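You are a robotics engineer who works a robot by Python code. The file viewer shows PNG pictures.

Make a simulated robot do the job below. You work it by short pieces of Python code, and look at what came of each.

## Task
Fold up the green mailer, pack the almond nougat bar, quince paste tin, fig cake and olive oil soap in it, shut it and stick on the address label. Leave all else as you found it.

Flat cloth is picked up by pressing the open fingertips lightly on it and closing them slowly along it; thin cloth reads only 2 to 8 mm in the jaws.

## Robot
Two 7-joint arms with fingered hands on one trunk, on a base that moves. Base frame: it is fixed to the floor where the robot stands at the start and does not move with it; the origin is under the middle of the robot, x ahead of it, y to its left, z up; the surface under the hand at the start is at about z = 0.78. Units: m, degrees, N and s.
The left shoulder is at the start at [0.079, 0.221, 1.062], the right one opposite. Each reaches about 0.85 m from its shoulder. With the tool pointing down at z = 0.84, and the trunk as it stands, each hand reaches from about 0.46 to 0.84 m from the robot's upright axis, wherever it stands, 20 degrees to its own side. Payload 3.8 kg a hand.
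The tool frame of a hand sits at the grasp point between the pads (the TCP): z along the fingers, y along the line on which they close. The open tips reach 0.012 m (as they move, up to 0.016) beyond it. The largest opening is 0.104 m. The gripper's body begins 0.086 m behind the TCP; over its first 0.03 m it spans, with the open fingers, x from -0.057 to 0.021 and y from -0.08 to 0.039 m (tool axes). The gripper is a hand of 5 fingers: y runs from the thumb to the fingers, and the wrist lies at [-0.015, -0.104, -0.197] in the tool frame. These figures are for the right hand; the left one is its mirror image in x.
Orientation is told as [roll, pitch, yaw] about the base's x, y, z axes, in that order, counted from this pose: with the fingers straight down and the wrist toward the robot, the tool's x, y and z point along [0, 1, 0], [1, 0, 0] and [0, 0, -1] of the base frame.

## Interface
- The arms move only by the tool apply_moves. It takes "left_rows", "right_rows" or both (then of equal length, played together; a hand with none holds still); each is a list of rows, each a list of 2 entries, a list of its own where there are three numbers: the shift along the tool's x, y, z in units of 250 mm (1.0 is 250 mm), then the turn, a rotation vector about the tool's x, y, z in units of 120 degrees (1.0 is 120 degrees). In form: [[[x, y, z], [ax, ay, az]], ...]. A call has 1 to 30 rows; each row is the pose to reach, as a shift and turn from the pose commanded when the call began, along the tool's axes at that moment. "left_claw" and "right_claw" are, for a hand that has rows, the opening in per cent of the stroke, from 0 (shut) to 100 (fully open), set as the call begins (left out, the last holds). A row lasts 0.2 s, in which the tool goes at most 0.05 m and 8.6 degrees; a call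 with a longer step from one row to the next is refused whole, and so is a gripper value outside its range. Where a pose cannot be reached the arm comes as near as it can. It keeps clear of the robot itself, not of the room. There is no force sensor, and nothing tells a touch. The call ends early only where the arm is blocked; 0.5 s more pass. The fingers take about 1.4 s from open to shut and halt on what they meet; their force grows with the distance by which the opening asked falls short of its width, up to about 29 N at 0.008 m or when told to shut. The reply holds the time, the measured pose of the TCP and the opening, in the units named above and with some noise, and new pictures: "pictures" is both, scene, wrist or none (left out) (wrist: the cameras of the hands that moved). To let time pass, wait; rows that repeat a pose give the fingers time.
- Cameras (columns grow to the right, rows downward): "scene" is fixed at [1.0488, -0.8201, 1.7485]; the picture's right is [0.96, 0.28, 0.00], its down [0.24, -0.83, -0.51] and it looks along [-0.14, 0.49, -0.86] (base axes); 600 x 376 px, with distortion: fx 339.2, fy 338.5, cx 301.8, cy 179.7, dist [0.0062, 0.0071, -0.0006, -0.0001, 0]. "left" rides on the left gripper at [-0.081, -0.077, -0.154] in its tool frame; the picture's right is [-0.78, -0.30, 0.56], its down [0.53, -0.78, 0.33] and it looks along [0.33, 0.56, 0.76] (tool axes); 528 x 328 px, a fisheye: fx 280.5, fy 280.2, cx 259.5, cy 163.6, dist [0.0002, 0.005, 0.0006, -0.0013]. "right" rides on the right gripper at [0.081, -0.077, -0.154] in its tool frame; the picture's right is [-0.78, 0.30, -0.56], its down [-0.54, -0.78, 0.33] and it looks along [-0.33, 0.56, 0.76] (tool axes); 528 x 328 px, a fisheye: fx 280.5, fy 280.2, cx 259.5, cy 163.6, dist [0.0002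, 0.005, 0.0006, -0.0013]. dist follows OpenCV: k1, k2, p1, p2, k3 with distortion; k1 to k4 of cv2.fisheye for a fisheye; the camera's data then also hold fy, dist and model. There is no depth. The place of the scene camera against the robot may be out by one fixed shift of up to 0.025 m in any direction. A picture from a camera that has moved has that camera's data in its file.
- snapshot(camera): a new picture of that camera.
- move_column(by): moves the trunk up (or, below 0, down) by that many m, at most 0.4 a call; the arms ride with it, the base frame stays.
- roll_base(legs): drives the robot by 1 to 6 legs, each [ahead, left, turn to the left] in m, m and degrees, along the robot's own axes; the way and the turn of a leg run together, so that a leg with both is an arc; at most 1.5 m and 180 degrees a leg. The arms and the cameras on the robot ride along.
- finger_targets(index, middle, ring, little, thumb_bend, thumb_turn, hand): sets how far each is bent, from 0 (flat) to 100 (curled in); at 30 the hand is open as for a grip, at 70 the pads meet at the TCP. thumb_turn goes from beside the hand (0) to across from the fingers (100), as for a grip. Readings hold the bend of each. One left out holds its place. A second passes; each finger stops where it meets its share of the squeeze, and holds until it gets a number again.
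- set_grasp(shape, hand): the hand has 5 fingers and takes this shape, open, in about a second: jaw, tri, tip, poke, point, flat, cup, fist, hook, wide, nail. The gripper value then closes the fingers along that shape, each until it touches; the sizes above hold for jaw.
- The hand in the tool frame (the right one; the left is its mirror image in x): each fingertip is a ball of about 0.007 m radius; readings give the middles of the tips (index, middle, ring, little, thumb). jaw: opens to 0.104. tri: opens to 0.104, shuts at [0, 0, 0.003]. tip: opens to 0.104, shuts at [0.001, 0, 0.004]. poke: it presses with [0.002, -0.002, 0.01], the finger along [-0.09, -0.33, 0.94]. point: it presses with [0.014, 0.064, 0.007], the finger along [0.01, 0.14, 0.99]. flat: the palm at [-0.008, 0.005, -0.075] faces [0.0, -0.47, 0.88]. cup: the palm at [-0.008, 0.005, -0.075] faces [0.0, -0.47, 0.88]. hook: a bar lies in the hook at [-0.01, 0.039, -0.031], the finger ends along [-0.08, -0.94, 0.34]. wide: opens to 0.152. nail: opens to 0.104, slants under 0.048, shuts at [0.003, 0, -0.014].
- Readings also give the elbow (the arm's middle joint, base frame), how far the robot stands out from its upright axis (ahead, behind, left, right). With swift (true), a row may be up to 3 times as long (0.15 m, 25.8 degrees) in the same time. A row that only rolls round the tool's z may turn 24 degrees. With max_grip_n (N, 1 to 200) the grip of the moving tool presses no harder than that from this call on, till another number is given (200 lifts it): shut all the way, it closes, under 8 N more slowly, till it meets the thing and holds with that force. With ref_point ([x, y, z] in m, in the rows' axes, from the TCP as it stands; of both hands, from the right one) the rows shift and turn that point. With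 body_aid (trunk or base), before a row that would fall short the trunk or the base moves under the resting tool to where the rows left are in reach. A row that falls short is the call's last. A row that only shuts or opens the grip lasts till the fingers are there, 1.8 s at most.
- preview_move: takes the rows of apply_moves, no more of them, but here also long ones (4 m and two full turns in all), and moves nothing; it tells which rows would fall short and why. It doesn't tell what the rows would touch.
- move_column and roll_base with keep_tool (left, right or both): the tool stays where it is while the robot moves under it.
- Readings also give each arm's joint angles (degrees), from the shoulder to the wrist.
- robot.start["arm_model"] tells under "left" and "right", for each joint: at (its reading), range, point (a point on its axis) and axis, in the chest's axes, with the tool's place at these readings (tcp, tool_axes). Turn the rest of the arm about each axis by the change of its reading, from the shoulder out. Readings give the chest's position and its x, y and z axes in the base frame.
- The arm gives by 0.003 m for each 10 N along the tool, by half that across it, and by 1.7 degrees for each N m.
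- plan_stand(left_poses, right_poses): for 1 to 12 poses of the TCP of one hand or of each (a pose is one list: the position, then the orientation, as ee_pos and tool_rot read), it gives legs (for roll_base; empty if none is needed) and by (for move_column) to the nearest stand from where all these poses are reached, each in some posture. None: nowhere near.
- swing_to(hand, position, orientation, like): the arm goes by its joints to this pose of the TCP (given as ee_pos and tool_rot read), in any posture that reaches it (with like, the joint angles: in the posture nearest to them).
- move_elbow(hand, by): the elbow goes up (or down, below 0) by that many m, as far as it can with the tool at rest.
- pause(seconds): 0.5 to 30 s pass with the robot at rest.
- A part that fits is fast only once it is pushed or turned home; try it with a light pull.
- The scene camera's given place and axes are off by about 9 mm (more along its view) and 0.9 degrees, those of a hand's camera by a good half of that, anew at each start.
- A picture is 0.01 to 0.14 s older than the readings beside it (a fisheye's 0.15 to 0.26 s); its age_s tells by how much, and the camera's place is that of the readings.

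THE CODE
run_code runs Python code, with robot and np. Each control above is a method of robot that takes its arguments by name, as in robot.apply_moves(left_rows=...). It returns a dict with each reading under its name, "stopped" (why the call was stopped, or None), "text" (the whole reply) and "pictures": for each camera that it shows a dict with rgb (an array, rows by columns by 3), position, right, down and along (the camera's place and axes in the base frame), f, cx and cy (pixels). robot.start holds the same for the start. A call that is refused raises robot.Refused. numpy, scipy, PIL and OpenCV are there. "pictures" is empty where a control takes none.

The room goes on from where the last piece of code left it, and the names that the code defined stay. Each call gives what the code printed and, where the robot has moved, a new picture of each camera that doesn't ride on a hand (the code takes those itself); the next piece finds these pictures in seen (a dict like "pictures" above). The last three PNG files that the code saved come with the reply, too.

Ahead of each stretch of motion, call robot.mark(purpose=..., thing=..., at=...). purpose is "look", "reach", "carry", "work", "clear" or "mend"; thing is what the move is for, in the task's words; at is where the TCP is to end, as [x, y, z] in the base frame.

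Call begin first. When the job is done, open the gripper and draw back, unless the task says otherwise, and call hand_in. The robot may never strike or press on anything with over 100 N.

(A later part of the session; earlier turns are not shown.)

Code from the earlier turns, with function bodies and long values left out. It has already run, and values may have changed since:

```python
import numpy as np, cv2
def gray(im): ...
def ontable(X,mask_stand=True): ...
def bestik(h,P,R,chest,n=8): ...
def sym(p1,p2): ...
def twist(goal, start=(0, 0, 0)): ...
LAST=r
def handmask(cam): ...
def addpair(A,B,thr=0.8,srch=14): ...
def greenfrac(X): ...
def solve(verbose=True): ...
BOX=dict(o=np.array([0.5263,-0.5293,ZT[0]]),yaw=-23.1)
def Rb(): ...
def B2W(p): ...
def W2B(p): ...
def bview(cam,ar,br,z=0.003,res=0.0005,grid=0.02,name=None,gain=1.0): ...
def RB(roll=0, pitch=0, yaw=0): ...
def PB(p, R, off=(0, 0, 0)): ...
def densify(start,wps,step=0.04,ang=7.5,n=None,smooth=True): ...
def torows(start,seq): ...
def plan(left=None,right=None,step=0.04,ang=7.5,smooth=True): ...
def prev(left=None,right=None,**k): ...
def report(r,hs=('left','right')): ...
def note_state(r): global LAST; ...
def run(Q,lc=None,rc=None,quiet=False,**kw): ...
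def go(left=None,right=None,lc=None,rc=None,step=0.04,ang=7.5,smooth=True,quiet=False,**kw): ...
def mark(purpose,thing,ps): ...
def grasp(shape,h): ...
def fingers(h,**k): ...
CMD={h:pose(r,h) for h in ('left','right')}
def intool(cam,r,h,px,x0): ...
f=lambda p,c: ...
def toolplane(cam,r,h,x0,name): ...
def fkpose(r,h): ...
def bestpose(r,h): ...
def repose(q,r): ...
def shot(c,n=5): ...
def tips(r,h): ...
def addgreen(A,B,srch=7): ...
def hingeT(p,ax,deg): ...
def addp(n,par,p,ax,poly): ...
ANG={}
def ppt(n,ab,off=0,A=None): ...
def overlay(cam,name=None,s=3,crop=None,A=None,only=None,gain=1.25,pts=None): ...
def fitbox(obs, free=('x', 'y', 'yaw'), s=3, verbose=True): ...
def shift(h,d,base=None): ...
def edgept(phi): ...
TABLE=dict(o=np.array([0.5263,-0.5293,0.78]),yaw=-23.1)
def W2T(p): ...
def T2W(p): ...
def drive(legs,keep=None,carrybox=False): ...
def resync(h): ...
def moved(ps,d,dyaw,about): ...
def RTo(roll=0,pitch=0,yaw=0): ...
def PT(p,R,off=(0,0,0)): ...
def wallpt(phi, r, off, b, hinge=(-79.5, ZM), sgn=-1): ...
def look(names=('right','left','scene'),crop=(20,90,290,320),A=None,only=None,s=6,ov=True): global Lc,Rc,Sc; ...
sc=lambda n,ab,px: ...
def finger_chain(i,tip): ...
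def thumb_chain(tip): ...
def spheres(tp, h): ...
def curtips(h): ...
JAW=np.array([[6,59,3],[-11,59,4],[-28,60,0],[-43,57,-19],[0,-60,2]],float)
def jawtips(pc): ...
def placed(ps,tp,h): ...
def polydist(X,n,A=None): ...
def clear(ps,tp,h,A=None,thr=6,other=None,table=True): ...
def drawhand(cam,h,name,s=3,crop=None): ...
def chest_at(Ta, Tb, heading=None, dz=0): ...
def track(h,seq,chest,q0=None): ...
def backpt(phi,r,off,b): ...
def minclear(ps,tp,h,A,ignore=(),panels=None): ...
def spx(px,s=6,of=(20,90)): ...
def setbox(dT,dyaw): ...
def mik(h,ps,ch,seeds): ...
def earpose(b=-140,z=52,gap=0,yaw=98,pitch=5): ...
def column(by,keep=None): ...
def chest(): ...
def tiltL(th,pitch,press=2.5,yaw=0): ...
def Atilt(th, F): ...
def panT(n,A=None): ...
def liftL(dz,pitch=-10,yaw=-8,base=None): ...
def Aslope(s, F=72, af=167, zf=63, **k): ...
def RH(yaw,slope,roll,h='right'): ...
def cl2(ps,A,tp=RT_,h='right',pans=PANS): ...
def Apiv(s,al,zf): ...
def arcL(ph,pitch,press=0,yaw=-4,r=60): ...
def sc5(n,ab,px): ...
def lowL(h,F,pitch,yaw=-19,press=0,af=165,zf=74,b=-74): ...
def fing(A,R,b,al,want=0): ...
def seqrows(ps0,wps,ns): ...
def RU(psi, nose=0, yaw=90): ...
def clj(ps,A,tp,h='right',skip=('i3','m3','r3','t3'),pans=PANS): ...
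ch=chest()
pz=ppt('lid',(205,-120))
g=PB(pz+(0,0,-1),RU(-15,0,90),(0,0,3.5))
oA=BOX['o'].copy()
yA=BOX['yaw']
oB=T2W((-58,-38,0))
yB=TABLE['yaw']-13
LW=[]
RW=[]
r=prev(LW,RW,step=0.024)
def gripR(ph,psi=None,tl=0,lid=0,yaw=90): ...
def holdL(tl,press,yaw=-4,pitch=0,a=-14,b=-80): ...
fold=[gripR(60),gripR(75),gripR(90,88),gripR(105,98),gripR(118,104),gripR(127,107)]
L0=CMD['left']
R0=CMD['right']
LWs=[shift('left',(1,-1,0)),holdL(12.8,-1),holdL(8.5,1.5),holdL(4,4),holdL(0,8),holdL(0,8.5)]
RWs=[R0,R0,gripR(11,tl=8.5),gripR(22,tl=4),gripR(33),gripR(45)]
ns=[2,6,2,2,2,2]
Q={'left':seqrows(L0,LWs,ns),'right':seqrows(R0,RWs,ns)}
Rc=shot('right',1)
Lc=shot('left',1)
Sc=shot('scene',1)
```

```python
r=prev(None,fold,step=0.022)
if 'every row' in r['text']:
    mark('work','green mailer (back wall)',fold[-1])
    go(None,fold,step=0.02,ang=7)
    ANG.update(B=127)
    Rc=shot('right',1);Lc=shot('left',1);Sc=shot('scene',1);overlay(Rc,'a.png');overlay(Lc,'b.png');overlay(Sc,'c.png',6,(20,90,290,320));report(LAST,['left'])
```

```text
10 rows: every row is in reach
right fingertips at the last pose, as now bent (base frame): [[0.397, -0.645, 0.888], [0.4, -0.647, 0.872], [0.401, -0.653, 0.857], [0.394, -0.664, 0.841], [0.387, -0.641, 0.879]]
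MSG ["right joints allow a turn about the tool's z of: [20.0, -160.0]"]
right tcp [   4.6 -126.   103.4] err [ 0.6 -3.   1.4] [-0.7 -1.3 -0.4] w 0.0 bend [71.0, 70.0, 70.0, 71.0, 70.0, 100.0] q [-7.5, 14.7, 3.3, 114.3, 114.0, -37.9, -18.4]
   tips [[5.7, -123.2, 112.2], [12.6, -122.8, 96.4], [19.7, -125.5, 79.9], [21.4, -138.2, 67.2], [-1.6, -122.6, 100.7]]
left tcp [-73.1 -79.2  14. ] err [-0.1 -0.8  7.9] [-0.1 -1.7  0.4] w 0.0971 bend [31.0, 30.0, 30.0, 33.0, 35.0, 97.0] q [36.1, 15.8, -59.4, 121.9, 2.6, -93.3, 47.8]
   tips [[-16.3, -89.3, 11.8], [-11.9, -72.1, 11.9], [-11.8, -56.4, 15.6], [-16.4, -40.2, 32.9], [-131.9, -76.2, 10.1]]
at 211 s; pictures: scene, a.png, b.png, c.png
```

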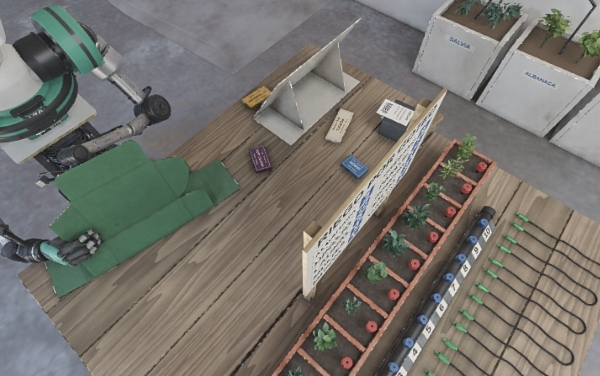

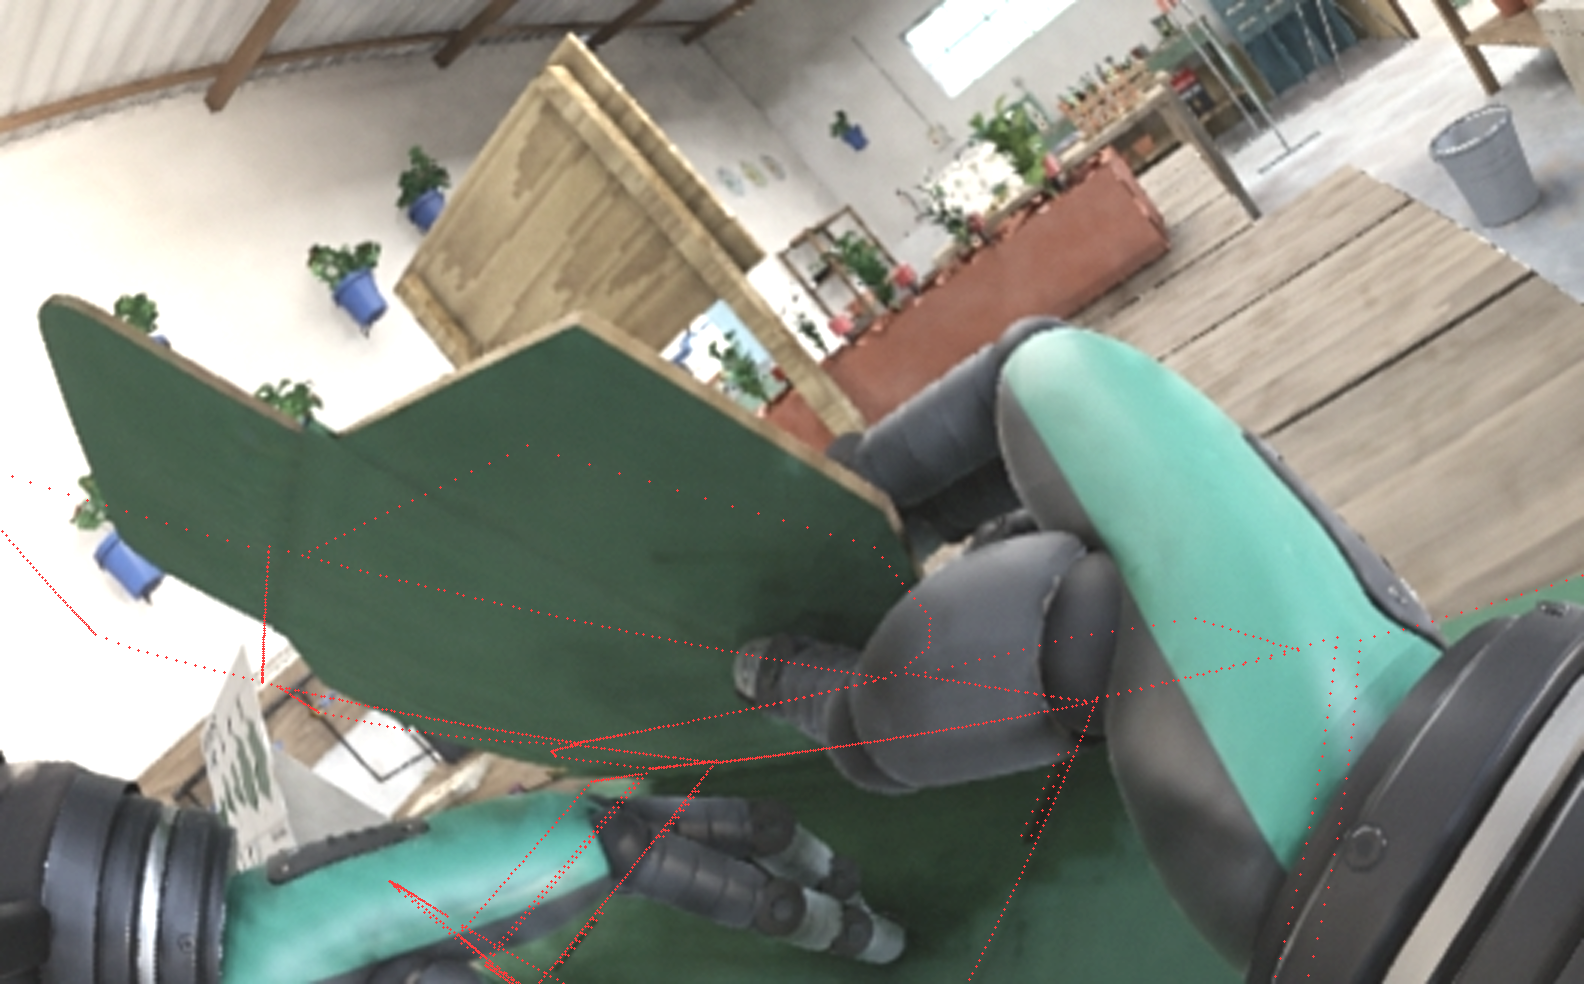

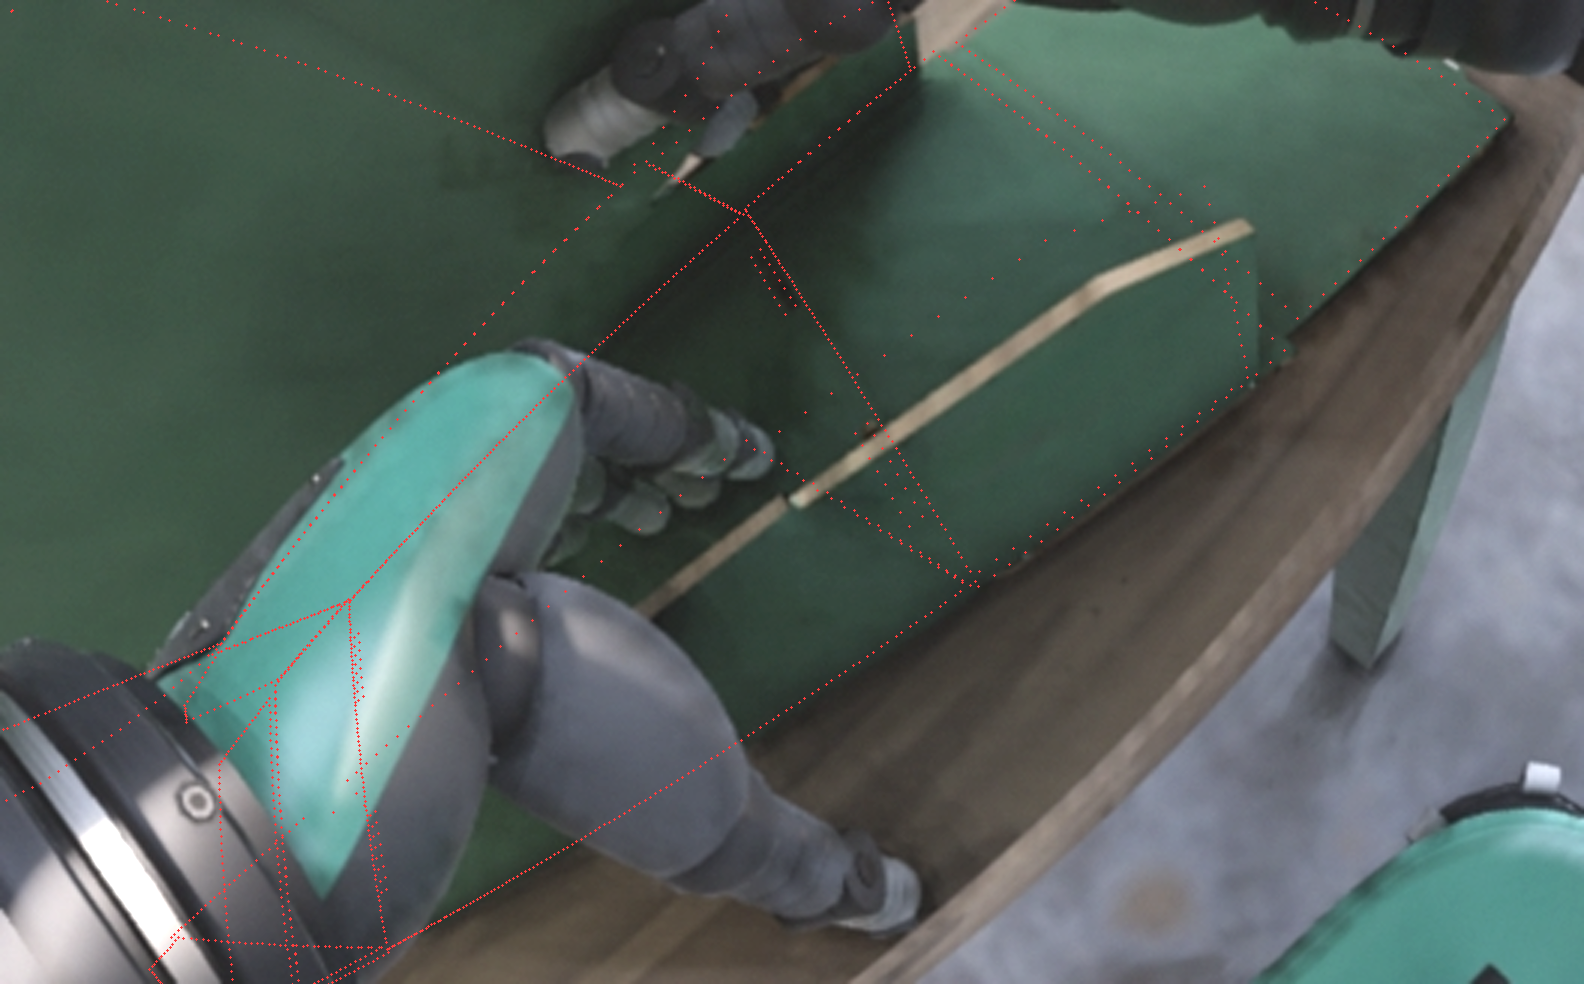

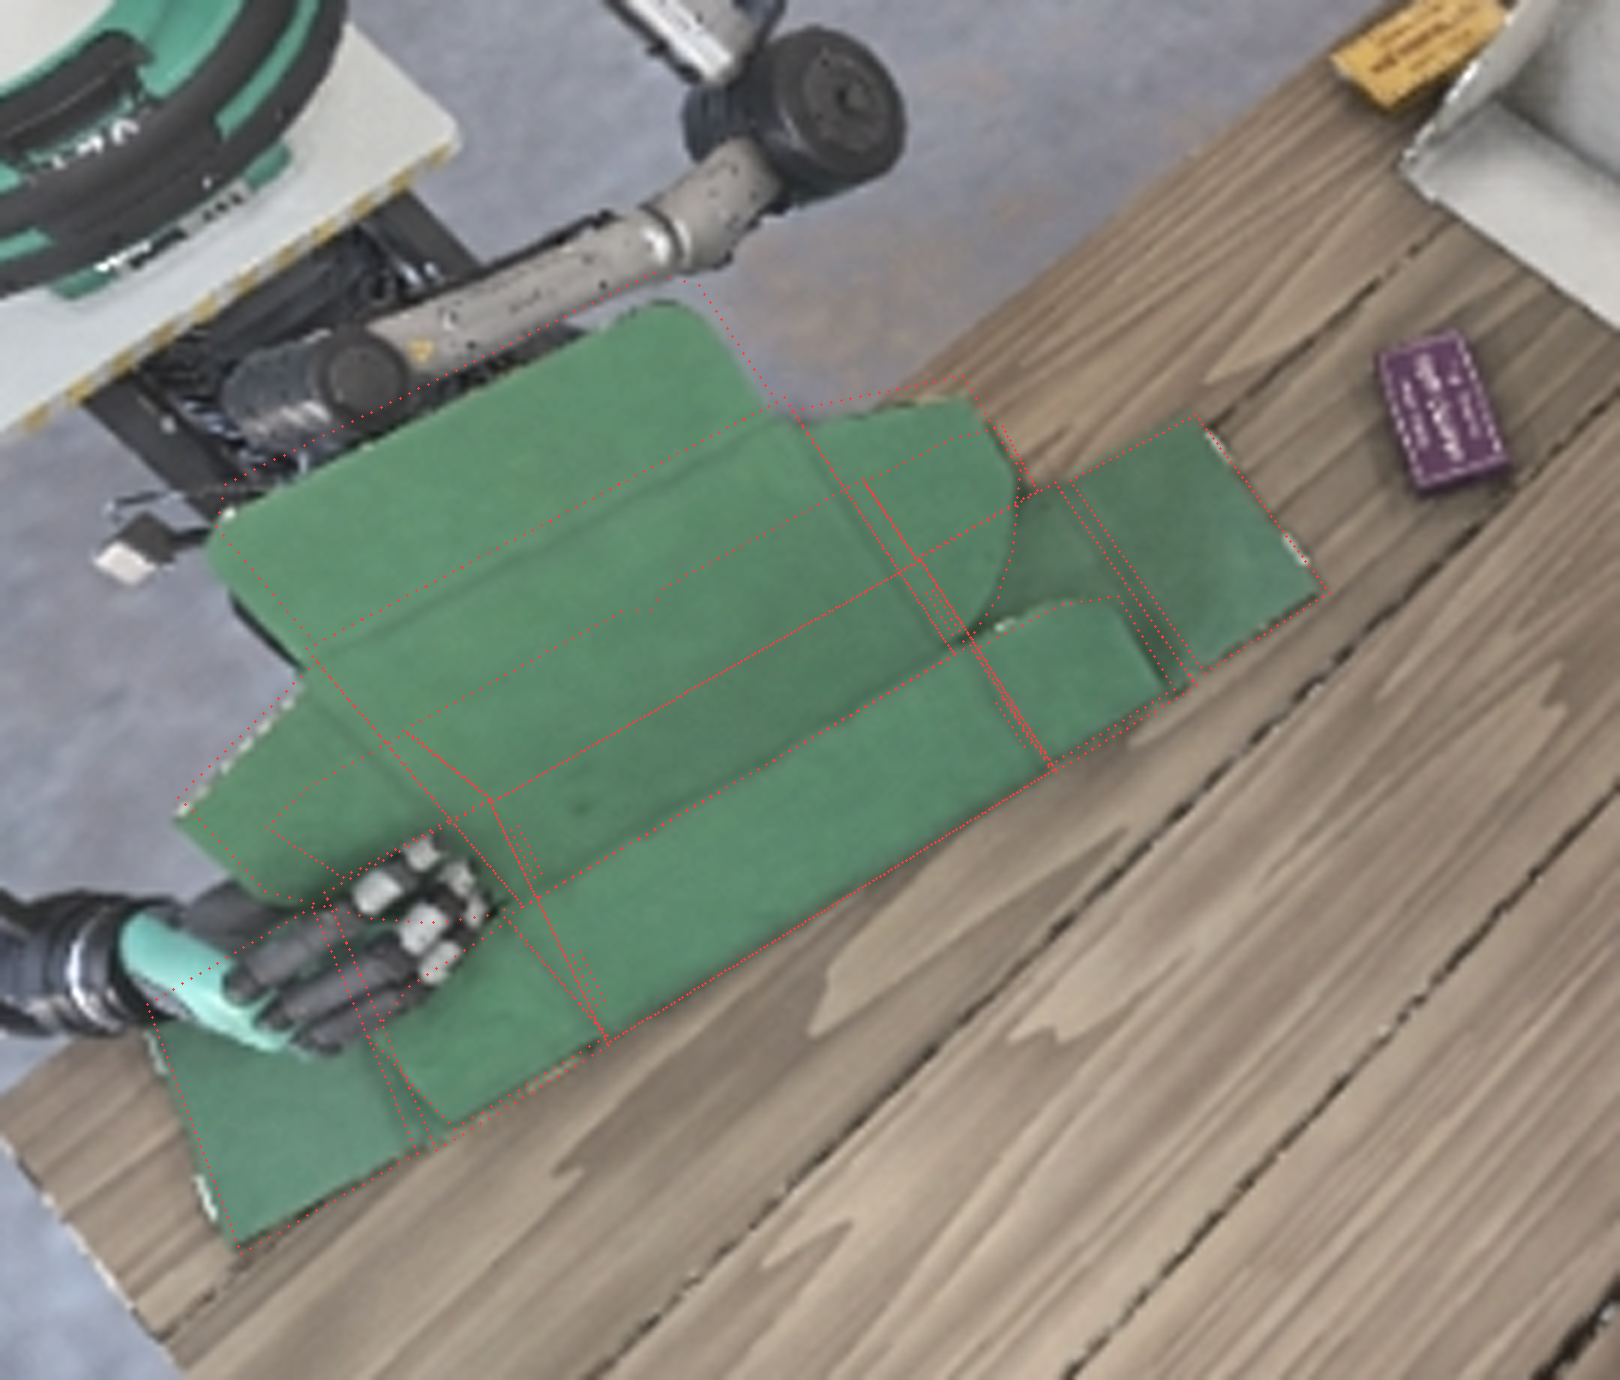

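```python
ret=[gripR(115,100,lid=-6),gripR(100,89,lid=-7),gripR(88,78,lid=-8)]
mark('work','green mailer (back wall)',ret[-1])
go(None,ret,step=0.02,ang=7)
ANG.update(B=88,lid=-8,F=86)
bP=45
pin=arcL(86,-4,0,-6,r=48)
mark('reach','green mailer (front wall)',pin)
go([PB((-77,-74,32),RB(0,-1,-4)),PB((-80,-15,48),RB(0,-3,-5)),pin],lc=35,step=0.022)
go([pin],lc=0)
look()
```

```text
MSG ["right joints allow a turn about the tool's z of: [170.0, 0.0]"]
right tcp [  91.9 -124.1  127.1] err [ 2.2 -1.1  0.5] [ 0.  -0.7 -0. ] w 0.0 bend [71.0, 71.0, 71.0, 71.0, 70.0, 100.0] q [13.3, 45.1, -15.6, 110.0, 94.9, -20.1, 48.5]
   tips [[97.9, -121.9, 131.5], [92.6, -120.6, 113.5], [89.3, -125.8, 99.7], [85.4, -136.0, 82.1], [84.5, -122.2, 129.9]]
MSG ["left joints allow a turn about the tool's z of: [230.0, -40.0]"]
left tcp [-85.4  44.2  52.3] err [-2.4 -0.8 -0.4] [-0.1  0.1  0.2] w 0.0376 bend [59.0, 57.0, 56.0, 56.0, 54.0, 100.0] q [30.9, 38.1, -41.7, 137.2, 19.8, -86.6, 40.3]
   tips [[-64.0, 36.0, 50.2], [-59.6, 52.9, 50.6], [-56.6, 68.2, 53.7], [-54.3, 84.4, 66.3], [-112.5, 46.9, 47.9]]
MSG ["left joints allow a turn about the tool's z of: [230.0, -40.0]"]
left tcp [-85.1  44.1  52.8] err [-2.  -0.9  0.1] [-0.1  0.1  0.3] w 0.0005 bend [72.0, 73.0, 72.0, 72.0, 62.0, 100.0] q [31.0, 38.0, -41.7, 137.2, 19.7, -86.8, 40.4]
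   tips [[-87.2, 40.1, 50.8], [-86.1, 52.9, 51.7], [-82.7, 70.7, 53.3], [-79.4, 86.7, 63.8], [-98.9, 45.9, 51.0]]
at 216 s; pictures: scene, a.png, b.png, c.png
```

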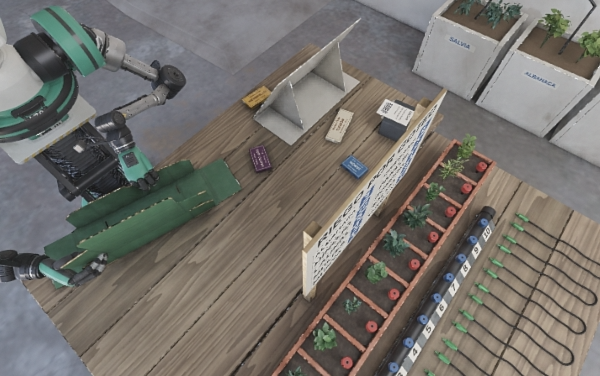

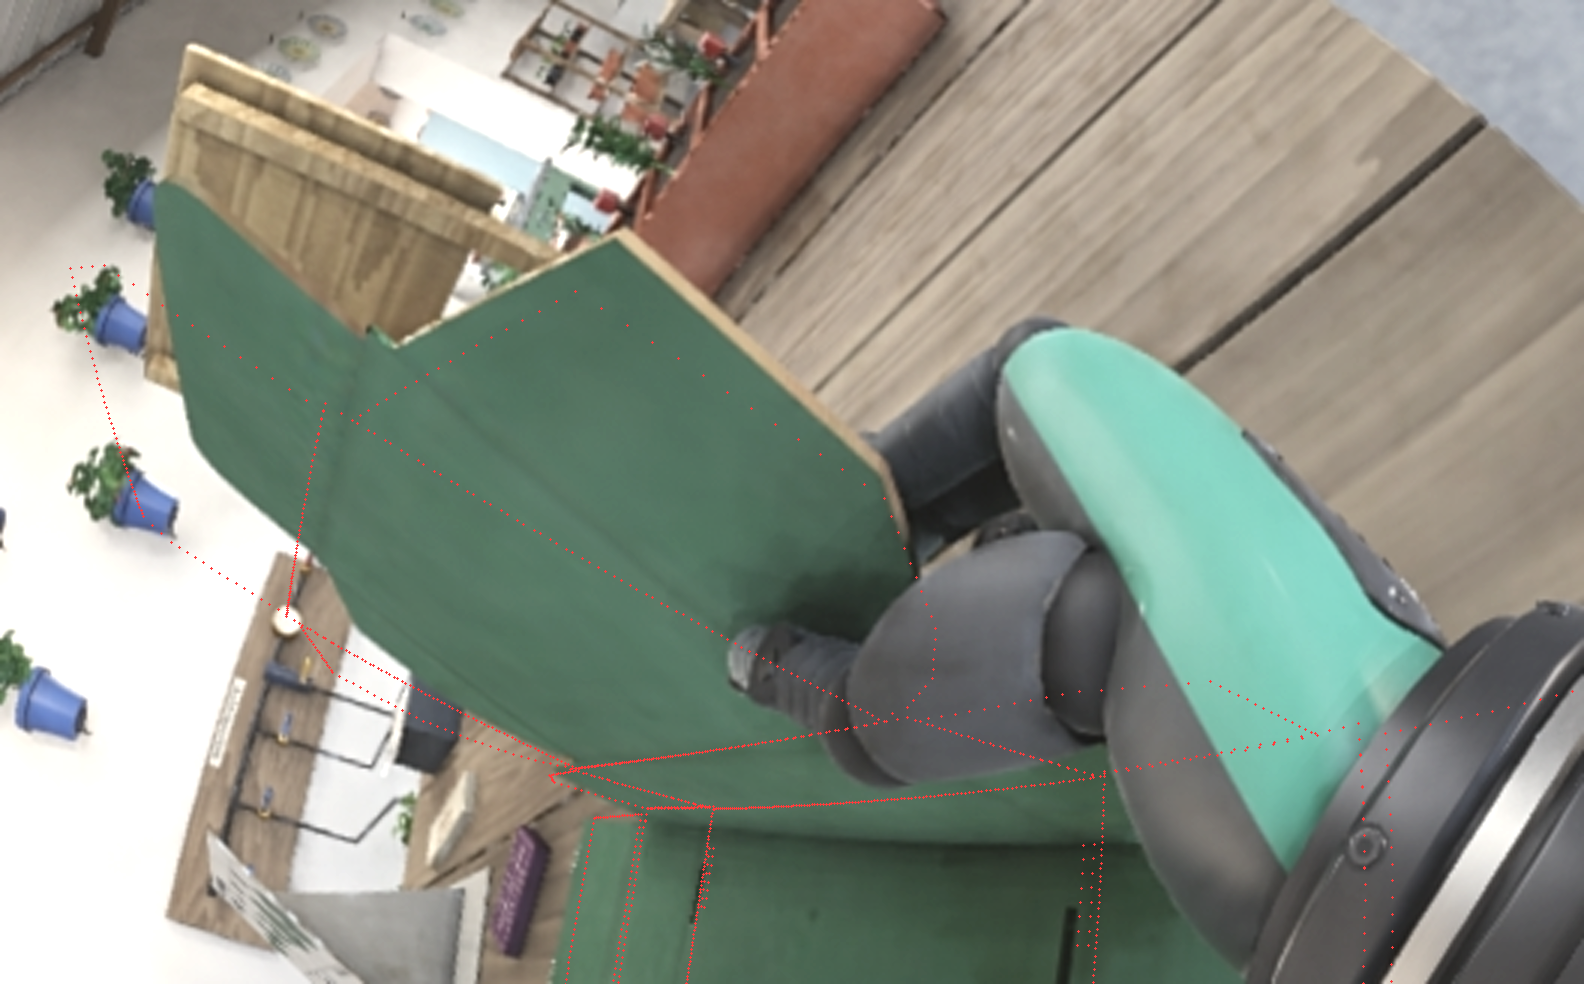

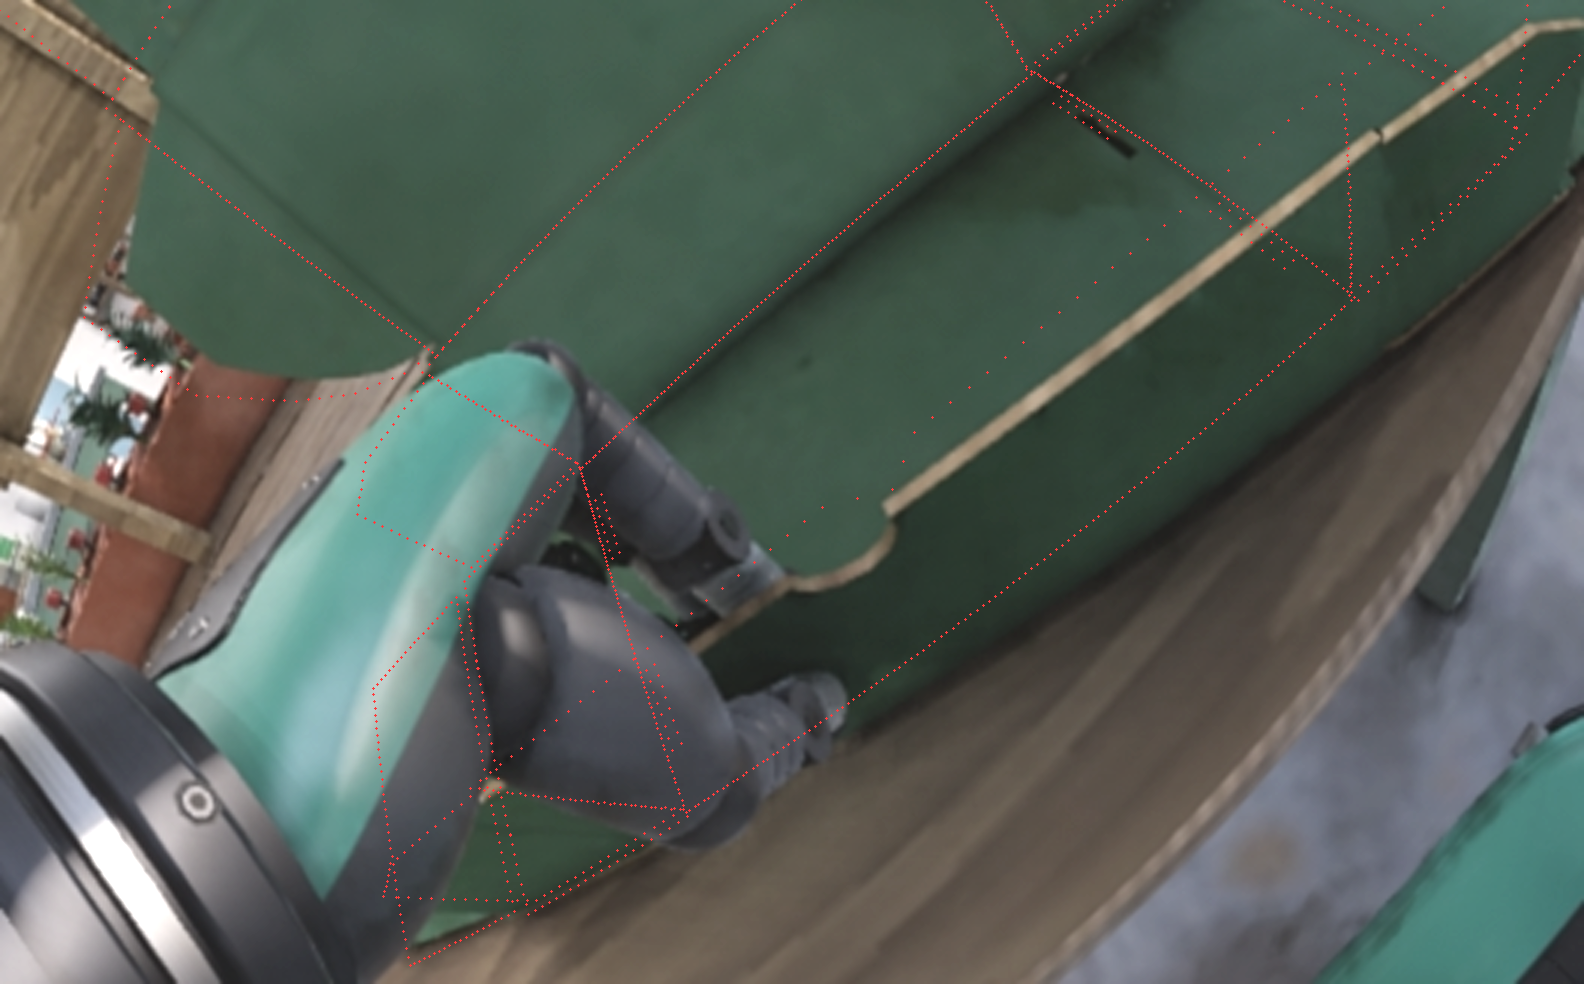

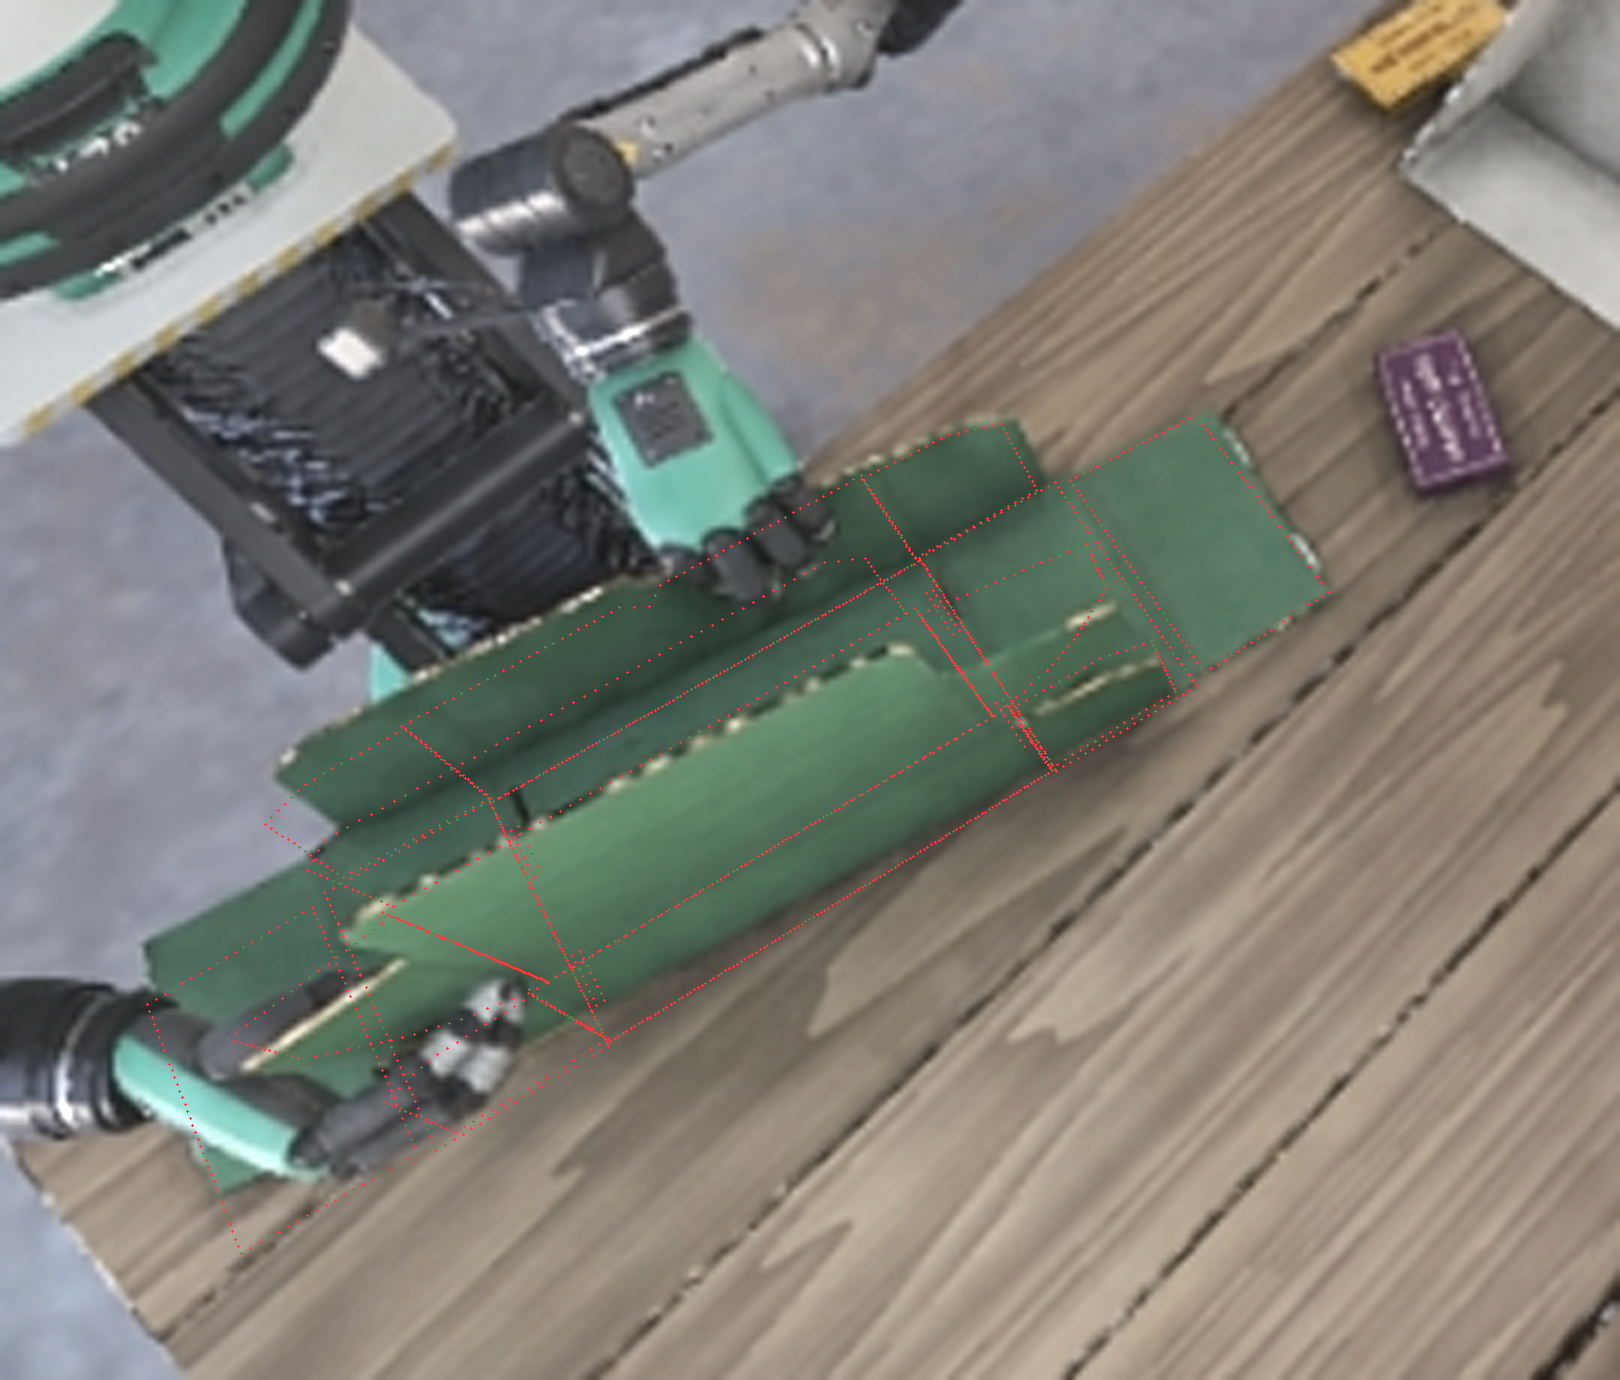

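```python
obs=[sc('iR',(74,-295),(222,1193)),sc('iR',(-74,-295),(142,945)),sc('iL',(-74,295),(1208,410)),sc('iL',(74,295),(1334,592)),sc('eFL',(-146,196),(1013,417)),sc('eFR',(-146,-196),(274,772)),sc('dL',(286,187),(1115,606)),sc('dR',(286,-187),(243,1066)),sc('eBL',(145,196),(1160,660)),
(Rc,'dR',(286,-187),(622,237)),(Rc,'lid',(317,-112),(370,330)),(Rc,'dR',(230,-187),(884,470)),
(Lc,'F',(-163,-121),(1377,133)),(Lc,'oR',(81,-122.5),(1060,77)),(Lc,'lid',(163,112),(432,347)),(Lc,'oR',(-81,-122.5),(1388,348)),(Lc,'F',(-163,-11),(888,508)),(Lc,'eFR',(-158,-170),(1525,30))]
fitbox(obs,free=('x','y','yaw','F','B','lid','eFR','dR','dL'))
print(W2T(BOX['o']),BOX['yaw']-TABLE['yaw']);report(LAST)
overlay(Rc,'a.png');overlay(Lc,'b.png');overlay(Sc,'c.png',6,(20,90,290,320))
```

```text
{'x': 455.1, 'y': -533.2, 'yaw': -38.3, 'F': 84.7, 'B': 77.0, 'lid': -3.4, 'eFR': -1.9, 'dR': 0.5, 'dL': -4.1} res px [1.7, 3.5, 1.6, 3.1, 0.2, 0.2, -0.0, 0.2, -0.2, -0.7, -0.5, 2.4, 1.5, -0.5, 0.4, 0.4, 0.8, -0.5, 2.4, 1.6, 4.5, 2.7, 5.8, 0.6, 0.0, 0.1, -4.0, 2.9, 2.0, -1.4, -5.0, 0.5, 5.9, -1.5, -0.4, 1.8]
[-63.97494154 -31.52611072   0.        ] -15.209122016796897
left tcp [-77.8  36.2  52.8] err [-2.  -1.   0.1] [-0.1  0.1  0.3] w 0.0005 bend [72.0, 73.0, 72.0, 72.0, 62.0, 100.0] q [31.0, 38.0, -41.7, 137.2, 19.7, -86.8, 40.4]
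   tips [[-79.7, 32.1, 50.8], [-79.1, 44.9, 51.7], [-76.4, 62.9, 53.3], [-73.7, 78.9, 63.8], [-91.6, 37.4, 51.0]]
right tcp [ 105.6 -123.8  126.2] err [ 2.3  0.3 -0.4] [-0.3 -0.1 -0.1] w 0.0 bend [70.0, 71.0, 71.0, 72.0, 70.0, 100.0] q [13.7, 45.9, -16.2, 110.4, 93.5, -19.8, 50.7]
   tips [[112.5, -118.9, 131.3], [106.8, -120.1, 115.7], [102.2, -123.4, 99.3], [97.0, -135.7, 86.4], [100.1, -121.6, 130.4]]
at 216 s; pictures: a.png, b.png, c.png
```

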